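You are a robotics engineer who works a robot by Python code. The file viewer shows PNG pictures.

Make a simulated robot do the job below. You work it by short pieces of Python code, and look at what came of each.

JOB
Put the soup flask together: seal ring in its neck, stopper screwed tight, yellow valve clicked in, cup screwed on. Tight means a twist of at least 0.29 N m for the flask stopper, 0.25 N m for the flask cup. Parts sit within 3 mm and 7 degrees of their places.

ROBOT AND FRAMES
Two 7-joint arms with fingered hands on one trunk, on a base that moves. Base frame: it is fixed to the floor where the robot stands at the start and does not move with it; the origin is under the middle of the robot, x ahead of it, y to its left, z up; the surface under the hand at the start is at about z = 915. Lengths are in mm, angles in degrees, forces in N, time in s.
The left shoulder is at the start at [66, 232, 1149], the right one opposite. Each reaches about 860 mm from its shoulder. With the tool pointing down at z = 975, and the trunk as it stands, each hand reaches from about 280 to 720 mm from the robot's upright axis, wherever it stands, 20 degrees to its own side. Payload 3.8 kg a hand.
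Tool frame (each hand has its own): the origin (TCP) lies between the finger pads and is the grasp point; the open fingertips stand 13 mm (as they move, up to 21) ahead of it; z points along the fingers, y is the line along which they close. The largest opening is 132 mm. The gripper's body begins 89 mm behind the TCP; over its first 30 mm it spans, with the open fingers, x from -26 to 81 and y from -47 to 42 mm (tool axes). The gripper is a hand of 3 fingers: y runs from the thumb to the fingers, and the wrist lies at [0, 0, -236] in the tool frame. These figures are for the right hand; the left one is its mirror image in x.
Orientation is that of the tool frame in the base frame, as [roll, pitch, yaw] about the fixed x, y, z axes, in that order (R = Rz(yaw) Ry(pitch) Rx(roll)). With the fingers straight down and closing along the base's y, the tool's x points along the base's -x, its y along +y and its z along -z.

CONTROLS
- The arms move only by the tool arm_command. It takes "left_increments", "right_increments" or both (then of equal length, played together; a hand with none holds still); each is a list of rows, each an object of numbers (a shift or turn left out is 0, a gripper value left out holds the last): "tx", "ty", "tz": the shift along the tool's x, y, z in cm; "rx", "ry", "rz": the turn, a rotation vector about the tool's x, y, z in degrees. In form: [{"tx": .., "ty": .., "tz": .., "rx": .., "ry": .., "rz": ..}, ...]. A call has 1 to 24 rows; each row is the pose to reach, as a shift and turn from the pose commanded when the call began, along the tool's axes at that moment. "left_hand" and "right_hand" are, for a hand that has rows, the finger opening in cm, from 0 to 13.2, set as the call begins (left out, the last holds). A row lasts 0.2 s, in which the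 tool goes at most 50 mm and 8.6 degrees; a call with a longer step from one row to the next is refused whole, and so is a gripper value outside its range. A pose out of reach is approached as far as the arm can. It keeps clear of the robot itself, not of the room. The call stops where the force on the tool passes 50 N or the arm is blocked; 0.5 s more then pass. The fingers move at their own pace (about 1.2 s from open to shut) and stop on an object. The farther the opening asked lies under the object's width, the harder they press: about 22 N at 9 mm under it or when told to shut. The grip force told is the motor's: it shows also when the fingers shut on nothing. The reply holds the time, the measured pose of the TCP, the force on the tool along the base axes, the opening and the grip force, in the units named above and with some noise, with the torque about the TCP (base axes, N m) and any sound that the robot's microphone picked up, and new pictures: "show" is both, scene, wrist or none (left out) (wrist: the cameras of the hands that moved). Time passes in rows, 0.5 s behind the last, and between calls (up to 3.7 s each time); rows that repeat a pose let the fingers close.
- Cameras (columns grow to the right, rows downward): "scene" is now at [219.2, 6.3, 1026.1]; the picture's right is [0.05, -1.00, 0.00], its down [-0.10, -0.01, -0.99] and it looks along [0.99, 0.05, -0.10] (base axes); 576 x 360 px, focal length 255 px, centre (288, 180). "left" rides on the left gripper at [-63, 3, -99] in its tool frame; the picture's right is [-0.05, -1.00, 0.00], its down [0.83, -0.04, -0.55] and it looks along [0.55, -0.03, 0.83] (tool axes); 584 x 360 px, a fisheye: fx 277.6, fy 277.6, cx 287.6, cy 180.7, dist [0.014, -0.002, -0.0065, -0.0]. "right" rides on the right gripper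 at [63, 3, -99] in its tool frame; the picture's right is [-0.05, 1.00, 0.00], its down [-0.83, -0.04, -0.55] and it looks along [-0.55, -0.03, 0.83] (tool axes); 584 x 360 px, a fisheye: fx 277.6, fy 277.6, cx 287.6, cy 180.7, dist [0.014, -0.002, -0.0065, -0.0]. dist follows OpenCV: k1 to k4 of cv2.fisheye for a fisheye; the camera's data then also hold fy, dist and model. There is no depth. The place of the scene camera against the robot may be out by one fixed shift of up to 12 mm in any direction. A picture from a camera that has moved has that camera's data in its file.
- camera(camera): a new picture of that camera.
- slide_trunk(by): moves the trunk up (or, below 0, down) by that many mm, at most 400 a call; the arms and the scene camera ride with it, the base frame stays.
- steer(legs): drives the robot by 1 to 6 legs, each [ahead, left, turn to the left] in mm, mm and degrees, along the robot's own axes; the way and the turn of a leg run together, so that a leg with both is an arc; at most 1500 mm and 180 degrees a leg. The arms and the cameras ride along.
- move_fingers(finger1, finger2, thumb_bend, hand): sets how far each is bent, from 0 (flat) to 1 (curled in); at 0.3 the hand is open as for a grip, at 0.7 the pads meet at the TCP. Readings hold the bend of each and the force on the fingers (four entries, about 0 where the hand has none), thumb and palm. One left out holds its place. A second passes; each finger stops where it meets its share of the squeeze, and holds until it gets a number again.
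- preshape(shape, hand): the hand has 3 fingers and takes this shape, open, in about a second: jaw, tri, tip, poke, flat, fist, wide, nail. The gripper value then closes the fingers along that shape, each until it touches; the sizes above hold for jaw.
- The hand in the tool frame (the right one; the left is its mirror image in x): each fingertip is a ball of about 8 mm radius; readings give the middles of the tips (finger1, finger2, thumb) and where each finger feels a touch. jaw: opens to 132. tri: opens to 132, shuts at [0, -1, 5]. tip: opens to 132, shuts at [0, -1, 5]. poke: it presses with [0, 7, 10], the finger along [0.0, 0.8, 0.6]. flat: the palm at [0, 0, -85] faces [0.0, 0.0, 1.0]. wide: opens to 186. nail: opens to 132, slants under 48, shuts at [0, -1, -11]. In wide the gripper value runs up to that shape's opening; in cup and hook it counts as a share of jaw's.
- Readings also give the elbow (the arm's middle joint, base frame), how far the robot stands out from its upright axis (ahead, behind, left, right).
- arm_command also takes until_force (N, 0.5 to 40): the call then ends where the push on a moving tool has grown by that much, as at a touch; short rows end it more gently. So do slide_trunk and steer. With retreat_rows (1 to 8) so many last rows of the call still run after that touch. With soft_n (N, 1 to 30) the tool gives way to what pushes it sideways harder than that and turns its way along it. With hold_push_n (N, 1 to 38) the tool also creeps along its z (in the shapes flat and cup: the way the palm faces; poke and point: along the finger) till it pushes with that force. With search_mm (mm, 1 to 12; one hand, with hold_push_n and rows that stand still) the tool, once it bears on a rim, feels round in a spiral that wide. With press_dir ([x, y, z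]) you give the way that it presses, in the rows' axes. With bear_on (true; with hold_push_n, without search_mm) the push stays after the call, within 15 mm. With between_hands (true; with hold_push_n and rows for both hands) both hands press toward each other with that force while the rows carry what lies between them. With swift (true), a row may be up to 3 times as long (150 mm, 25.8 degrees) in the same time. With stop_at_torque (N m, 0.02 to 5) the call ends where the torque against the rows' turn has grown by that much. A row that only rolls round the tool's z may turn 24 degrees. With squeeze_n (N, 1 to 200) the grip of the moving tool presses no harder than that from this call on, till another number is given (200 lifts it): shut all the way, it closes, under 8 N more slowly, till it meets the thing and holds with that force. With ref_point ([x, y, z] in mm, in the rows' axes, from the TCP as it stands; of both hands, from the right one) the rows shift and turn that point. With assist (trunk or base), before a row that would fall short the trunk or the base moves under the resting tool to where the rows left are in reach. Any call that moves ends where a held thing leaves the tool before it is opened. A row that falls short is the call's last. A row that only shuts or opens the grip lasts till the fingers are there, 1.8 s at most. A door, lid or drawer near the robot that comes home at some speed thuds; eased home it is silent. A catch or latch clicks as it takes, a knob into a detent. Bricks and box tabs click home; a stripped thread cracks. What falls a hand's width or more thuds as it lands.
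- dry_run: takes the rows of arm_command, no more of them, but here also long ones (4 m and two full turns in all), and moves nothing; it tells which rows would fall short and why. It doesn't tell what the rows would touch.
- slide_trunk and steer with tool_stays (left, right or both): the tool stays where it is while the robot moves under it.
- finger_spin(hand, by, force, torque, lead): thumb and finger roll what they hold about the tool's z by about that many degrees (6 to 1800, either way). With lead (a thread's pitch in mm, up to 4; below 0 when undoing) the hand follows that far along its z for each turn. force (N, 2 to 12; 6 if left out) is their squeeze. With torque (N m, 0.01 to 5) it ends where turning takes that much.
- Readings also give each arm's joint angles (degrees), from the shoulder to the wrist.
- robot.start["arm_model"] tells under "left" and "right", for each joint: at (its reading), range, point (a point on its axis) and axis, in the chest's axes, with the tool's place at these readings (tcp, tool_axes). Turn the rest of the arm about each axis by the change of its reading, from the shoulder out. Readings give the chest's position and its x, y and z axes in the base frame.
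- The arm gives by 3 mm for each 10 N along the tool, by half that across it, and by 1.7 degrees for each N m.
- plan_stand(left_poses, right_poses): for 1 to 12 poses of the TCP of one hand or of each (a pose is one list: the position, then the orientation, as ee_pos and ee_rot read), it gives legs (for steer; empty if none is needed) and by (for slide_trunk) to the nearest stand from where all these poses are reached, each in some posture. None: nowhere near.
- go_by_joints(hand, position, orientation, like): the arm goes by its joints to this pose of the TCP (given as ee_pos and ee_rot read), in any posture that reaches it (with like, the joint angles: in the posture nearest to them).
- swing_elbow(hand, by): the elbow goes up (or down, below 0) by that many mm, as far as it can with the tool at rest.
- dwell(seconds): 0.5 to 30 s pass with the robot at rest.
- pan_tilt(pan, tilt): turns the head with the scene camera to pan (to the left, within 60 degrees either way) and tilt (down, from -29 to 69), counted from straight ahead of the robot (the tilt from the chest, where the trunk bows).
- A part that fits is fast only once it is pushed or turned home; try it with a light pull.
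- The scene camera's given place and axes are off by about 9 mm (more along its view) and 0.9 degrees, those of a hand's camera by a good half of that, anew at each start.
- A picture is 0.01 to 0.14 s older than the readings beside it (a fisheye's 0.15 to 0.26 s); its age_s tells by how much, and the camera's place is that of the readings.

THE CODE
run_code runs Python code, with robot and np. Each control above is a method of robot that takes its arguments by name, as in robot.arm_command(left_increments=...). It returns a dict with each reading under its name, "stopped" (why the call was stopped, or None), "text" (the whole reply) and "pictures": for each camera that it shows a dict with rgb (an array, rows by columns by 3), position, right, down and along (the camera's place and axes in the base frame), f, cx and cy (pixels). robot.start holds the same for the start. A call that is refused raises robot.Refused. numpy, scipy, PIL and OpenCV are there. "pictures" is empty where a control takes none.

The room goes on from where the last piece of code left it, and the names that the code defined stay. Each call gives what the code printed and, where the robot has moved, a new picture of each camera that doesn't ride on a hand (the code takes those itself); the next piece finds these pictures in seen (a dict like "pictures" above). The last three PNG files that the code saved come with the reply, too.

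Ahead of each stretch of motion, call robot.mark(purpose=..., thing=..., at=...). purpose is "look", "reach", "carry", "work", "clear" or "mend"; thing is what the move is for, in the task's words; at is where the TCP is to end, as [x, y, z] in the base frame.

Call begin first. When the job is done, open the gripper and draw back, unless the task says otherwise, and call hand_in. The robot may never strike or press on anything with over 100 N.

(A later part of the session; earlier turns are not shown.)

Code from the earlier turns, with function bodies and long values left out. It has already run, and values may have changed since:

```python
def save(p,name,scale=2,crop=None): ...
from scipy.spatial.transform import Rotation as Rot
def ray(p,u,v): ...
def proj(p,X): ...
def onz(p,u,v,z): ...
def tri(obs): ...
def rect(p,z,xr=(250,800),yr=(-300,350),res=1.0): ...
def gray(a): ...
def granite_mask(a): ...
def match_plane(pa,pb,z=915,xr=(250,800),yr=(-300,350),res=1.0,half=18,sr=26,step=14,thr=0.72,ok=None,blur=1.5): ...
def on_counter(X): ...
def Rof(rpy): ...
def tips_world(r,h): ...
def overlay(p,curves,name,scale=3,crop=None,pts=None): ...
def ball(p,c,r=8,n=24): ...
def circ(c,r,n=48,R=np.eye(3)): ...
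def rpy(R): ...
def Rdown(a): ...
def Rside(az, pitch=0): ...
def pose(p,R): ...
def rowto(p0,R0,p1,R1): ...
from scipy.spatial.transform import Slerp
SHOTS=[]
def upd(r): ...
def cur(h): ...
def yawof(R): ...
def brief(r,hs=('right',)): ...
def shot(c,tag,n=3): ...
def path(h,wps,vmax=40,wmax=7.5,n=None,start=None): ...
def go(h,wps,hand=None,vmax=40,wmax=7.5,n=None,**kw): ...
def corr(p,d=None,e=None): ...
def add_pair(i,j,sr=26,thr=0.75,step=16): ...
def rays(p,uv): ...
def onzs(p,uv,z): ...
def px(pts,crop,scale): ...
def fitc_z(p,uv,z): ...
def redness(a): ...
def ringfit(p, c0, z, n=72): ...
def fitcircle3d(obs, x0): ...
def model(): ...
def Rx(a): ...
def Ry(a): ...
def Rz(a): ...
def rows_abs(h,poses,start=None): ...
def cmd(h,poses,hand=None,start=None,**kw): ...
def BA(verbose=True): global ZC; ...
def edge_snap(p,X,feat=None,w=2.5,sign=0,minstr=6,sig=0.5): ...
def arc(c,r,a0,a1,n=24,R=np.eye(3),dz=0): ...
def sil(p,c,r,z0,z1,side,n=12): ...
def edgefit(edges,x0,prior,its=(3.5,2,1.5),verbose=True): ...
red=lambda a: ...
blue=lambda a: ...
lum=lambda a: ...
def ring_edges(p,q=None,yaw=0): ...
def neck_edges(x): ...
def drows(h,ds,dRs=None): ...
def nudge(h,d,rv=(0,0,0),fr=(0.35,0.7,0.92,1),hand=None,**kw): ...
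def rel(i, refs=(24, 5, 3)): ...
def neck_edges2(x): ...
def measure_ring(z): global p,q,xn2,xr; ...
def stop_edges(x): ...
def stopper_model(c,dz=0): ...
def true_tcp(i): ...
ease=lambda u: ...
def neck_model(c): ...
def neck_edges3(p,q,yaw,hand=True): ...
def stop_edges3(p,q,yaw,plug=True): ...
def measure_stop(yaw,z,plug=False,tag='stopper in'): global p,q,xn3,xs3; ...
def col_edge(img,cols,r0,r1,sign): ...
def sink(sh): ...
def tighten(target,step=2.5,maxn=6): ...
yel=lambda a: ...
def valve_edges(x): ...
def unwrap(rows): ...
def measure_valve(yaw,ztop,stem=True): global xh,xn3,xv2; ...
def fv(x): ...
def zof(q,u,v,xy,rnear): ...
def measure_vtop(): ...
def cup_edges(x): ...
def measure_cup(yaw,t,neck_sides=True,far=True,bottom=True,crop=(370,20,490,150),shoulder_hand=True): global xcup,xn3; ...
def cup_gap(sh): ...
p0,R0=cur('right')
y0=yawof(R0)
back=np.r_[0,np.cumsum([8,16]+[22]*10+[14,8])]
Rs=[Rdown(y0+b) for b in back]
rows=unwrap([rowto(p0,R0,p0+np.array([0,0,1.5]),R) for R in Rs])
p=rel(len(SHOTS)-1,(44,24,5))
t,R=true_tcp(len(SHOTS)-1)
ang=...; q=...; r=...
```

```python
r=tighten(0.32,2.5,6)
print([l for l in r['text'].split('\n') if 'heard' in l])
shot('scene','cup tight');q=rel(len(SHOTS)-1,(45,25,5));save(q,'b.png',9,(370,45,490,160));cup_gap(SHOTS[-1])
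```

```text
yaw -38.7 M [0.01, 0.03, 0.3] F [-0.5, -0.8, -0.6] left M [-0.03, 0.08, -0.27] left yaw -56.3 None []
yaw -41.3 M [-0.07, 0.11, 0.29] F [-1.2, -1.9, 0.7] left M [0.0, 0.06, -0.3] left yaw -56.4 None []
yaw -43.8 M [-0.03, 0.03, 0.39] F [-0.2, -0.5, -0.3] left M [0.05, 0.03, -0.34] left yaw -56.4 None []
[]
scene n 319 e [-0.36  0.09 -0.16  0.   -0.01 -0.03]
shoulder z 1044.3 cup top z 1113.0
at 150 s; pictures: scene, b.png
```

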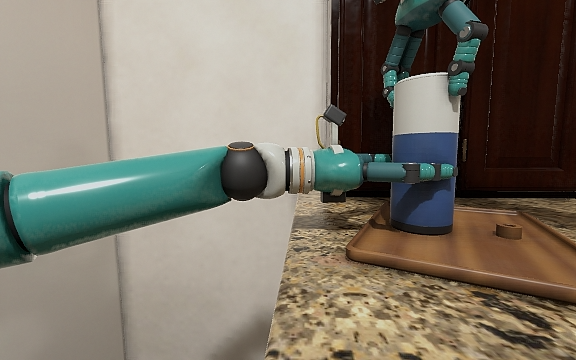

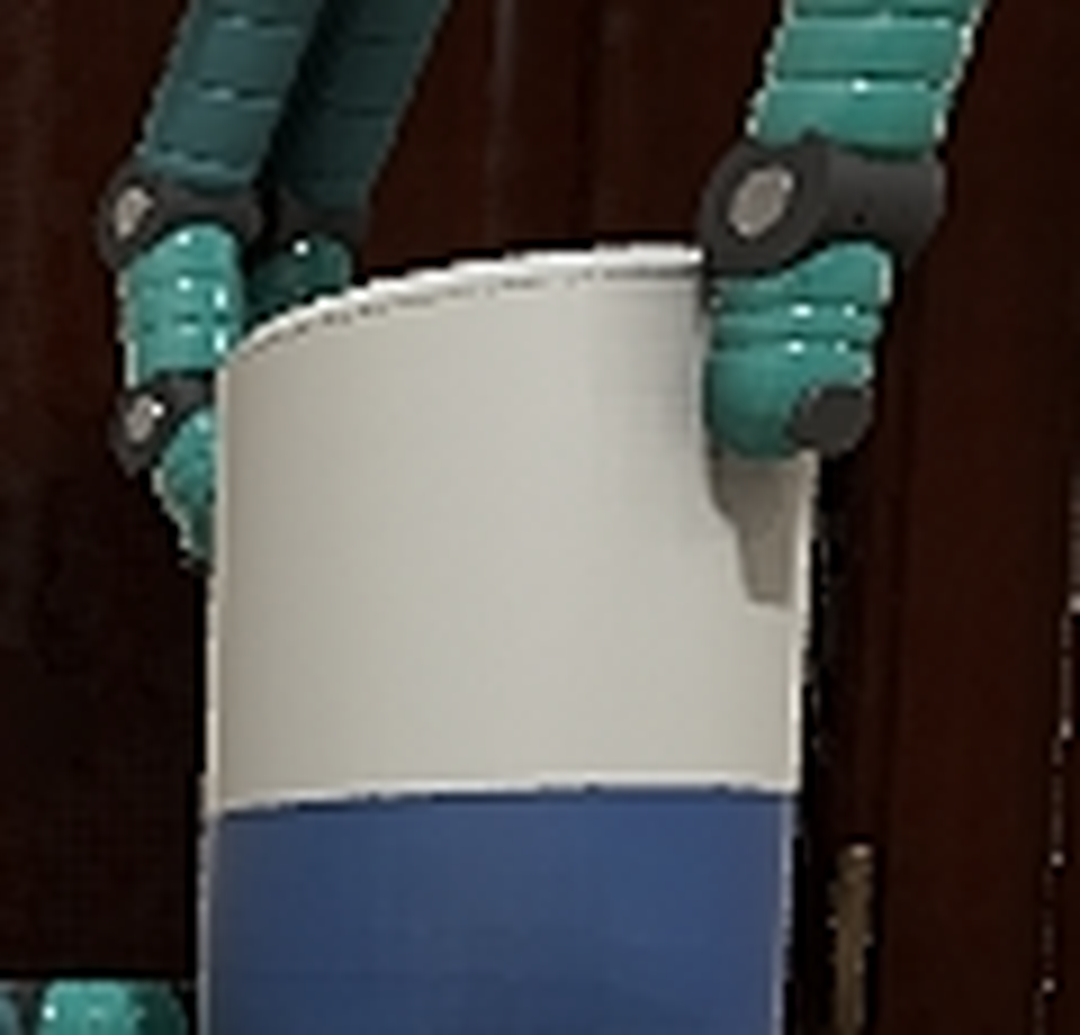

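```python
robot.mark(purpose='clear',thing='soup flask',at=[490,-30,1150])
pr,Rr=cur('right');pl,Rl=cur('left');N=14;RP=[];LP=[]
sl=Slerp([0,1],Rot.from_matrix([Rr,Rdown(-10)]))
for i in range(N):
    n=i+1
    RP.append((np.r_[pr[:2]+(np.array([490,-30])-pr[:2])*ease((n-5)/9),pr[2]+(1152-pr[2])*ease((n-1.5)/4.5)],sl(float(ease((n-5)/9))).as_matrix()))
    f=ease((n-2)/12);LP.append((pl-Rl[:,2]*150*f+np.array([0,0,20])*ease((n-6)/8),Rl))
rr=rows_abs('right',RP);lr=rows_abs('left',LP)
d=robot.dry_run(left_increments=lr,right_increments=rr)['text'];print(d)
if d.startswith('every row'):
    r=upd(robot.arm_command(left_increments=lr,right_increments=rr,left_hand=11.5,right_hand=11.0));brief(r,('left','right'))
    shot('left','end');shot('right','end');shot('scene','end');q=rel(len(SHOTS)-1,(45,25,5))
    overlay(q,[circ((582.3,99.6,920.3),38),circ((582.3,99.6,1044.5),38),circ((582.3,99.6,1112),38)],'a.png',5,(330,50,576,310));save(SHOTS[-3],'b.png',2);save(SHOTS[-2],'c.png',2);cup_gap(SHOTS[-1])
```

```text
every row is in reach
left fingertips at the last pose, as now bent (base frame): [[535.0, 244.0, 1032.0], [535.0, 244.0, 1008.0], [464.0, 197.0, 1020.0]]
right fingertips at the last pose, as now bent (base frame): [[484.0, 11.0, 1146.0], [508.0, 7.0, 1146.0], [480.0, -73.0, 1147.0]]
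t 154.2 stopped: None
  left pos [500.4, 225.6, 1020.1] rot [75.8, 89.8, 19.9] yaw -55.9 F [-0.5, -0.8, -0.2] M [-0.02, -0.03, -0.01] open 113.2 grip 0.0
    tips [[-12.2, 64.9, 5.3], [12.3, 65.8, 6.1], [-0.1, -66.9, 3.5]] ff [0.1, 0.1, 0.1, 0.0, 0.0, 0.0] q [61.6, 48.4, -36.1, 95.3, 136.9, -36.6, 18.5]
  right pos [488.6, -28.4, 1151.2] rot [179.6, 0.3, 169.2] yaw -10.8 F [0.7, -0.1, -0.2] M [0.04, -0.03, -0.02] open 108.7 grip 0.0
    tips [[12.3, 63.3, 5.2], [-11.3, 63.0, 5.4], [0.2, -63.6, 4.4]] ff [0.0, 0.0, 0.0, 0.0, 0.0, 0.0] q [128.3, 78.9, -71.9, 102.9, 118.7, -107.4, 3.8]
    left joints allow a turn about the tool's z of : [200.0, -170.0]
    right joints allow a turn about the tool's z of : [170.0, -180.0]
scene n 306 e [-0.19 -0.15 -0.25  0.01 -0.02  0.05]
shoulder z 1044.3 cup top z 1112.7
at 154 s; pictures: scene, a.png, b.png, c.png
```

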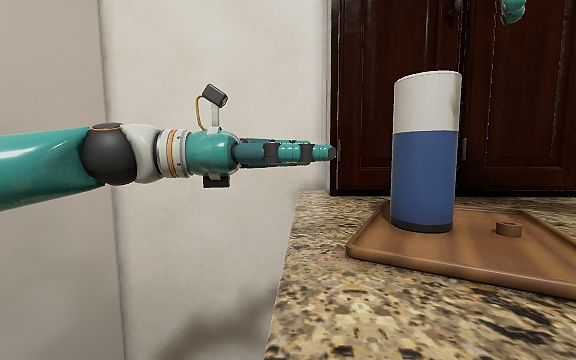

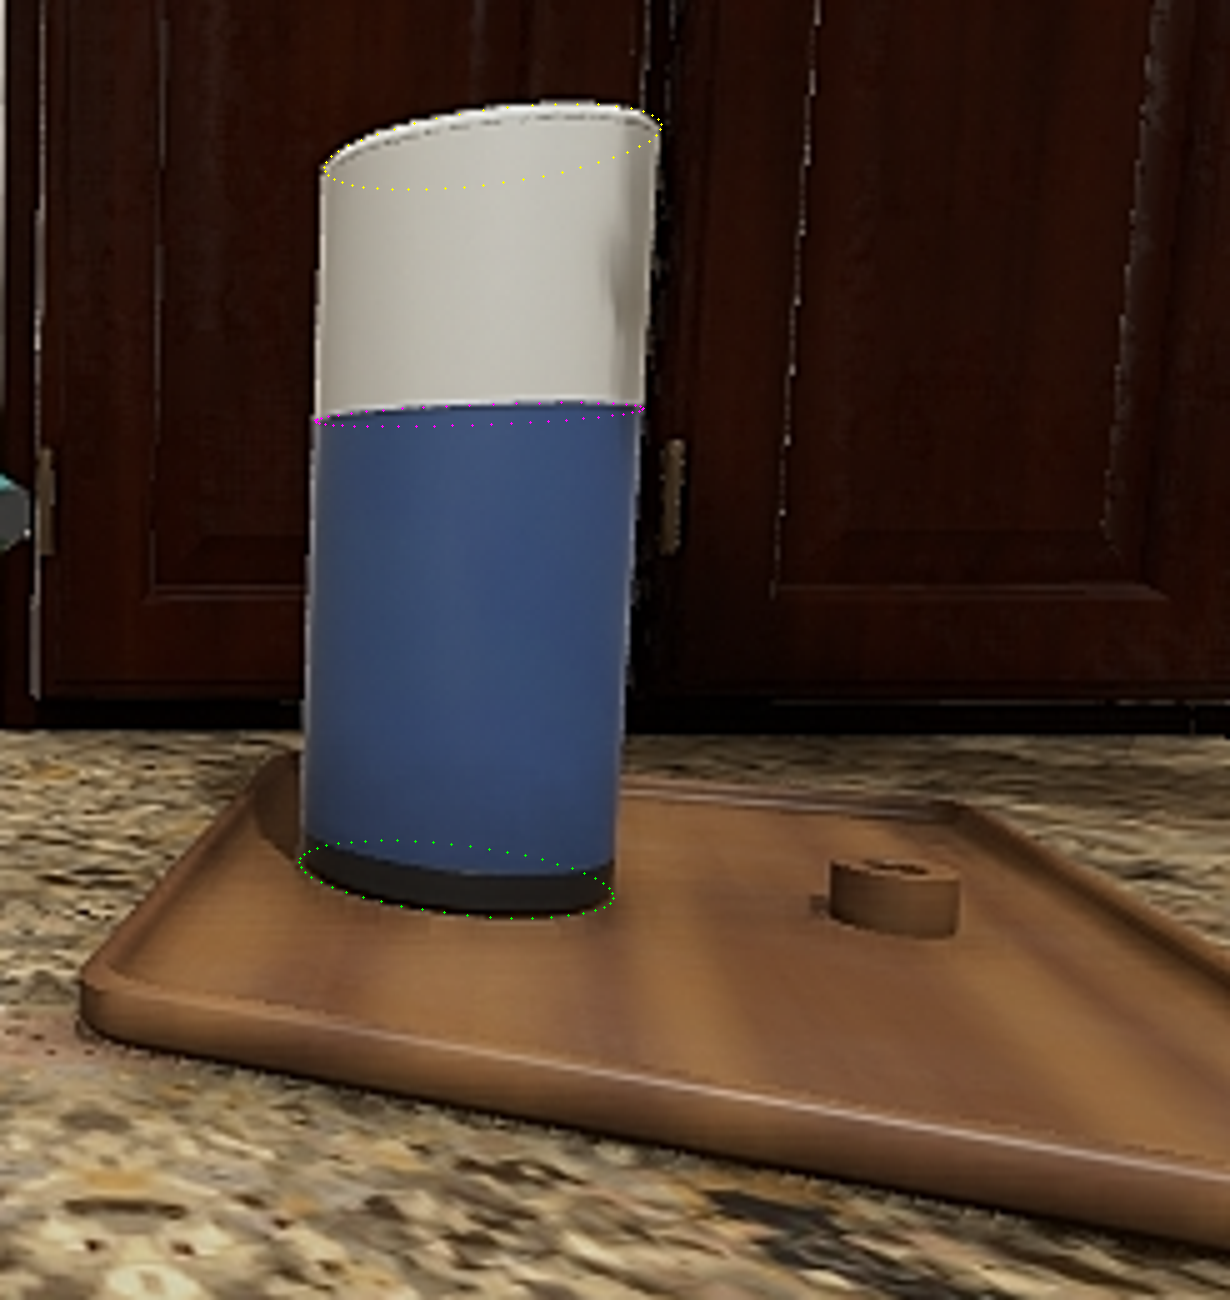

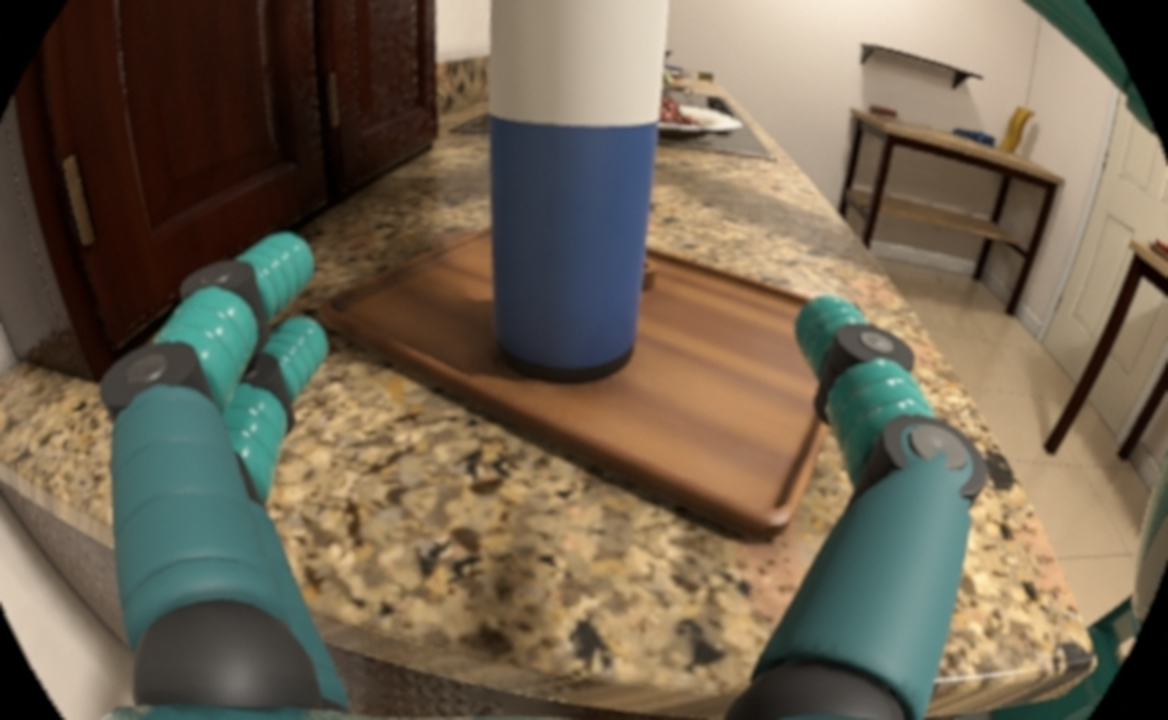

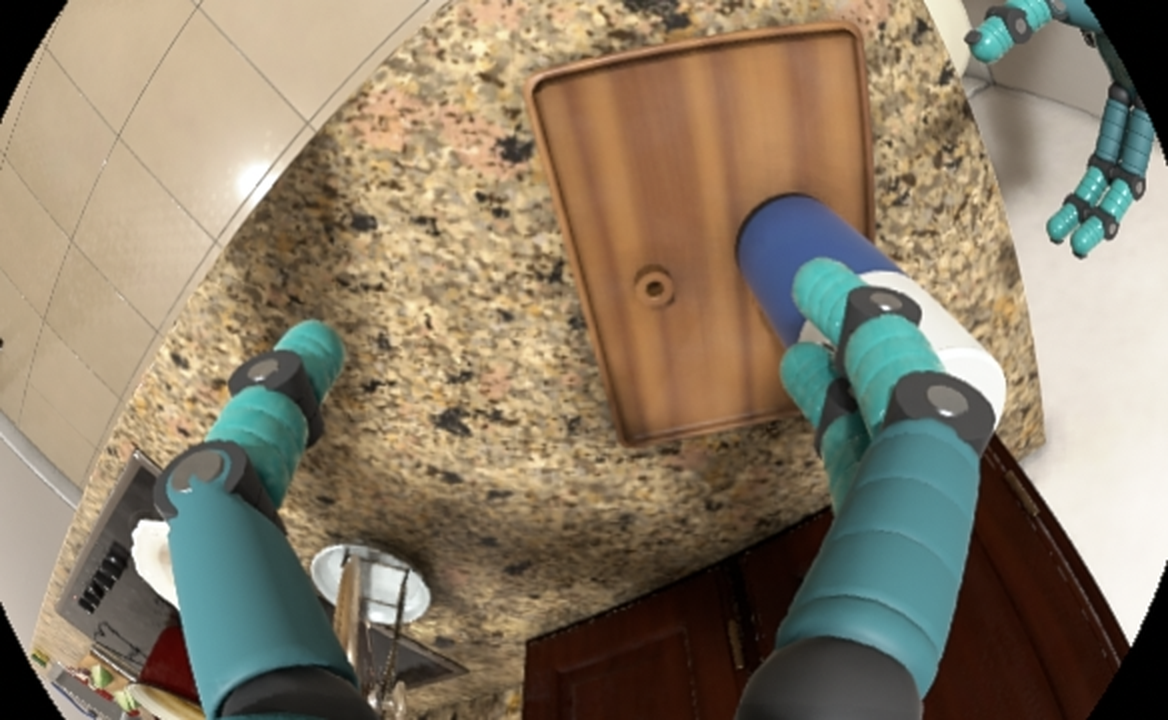

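Request:
hand_in()

```text
Handed in.
```

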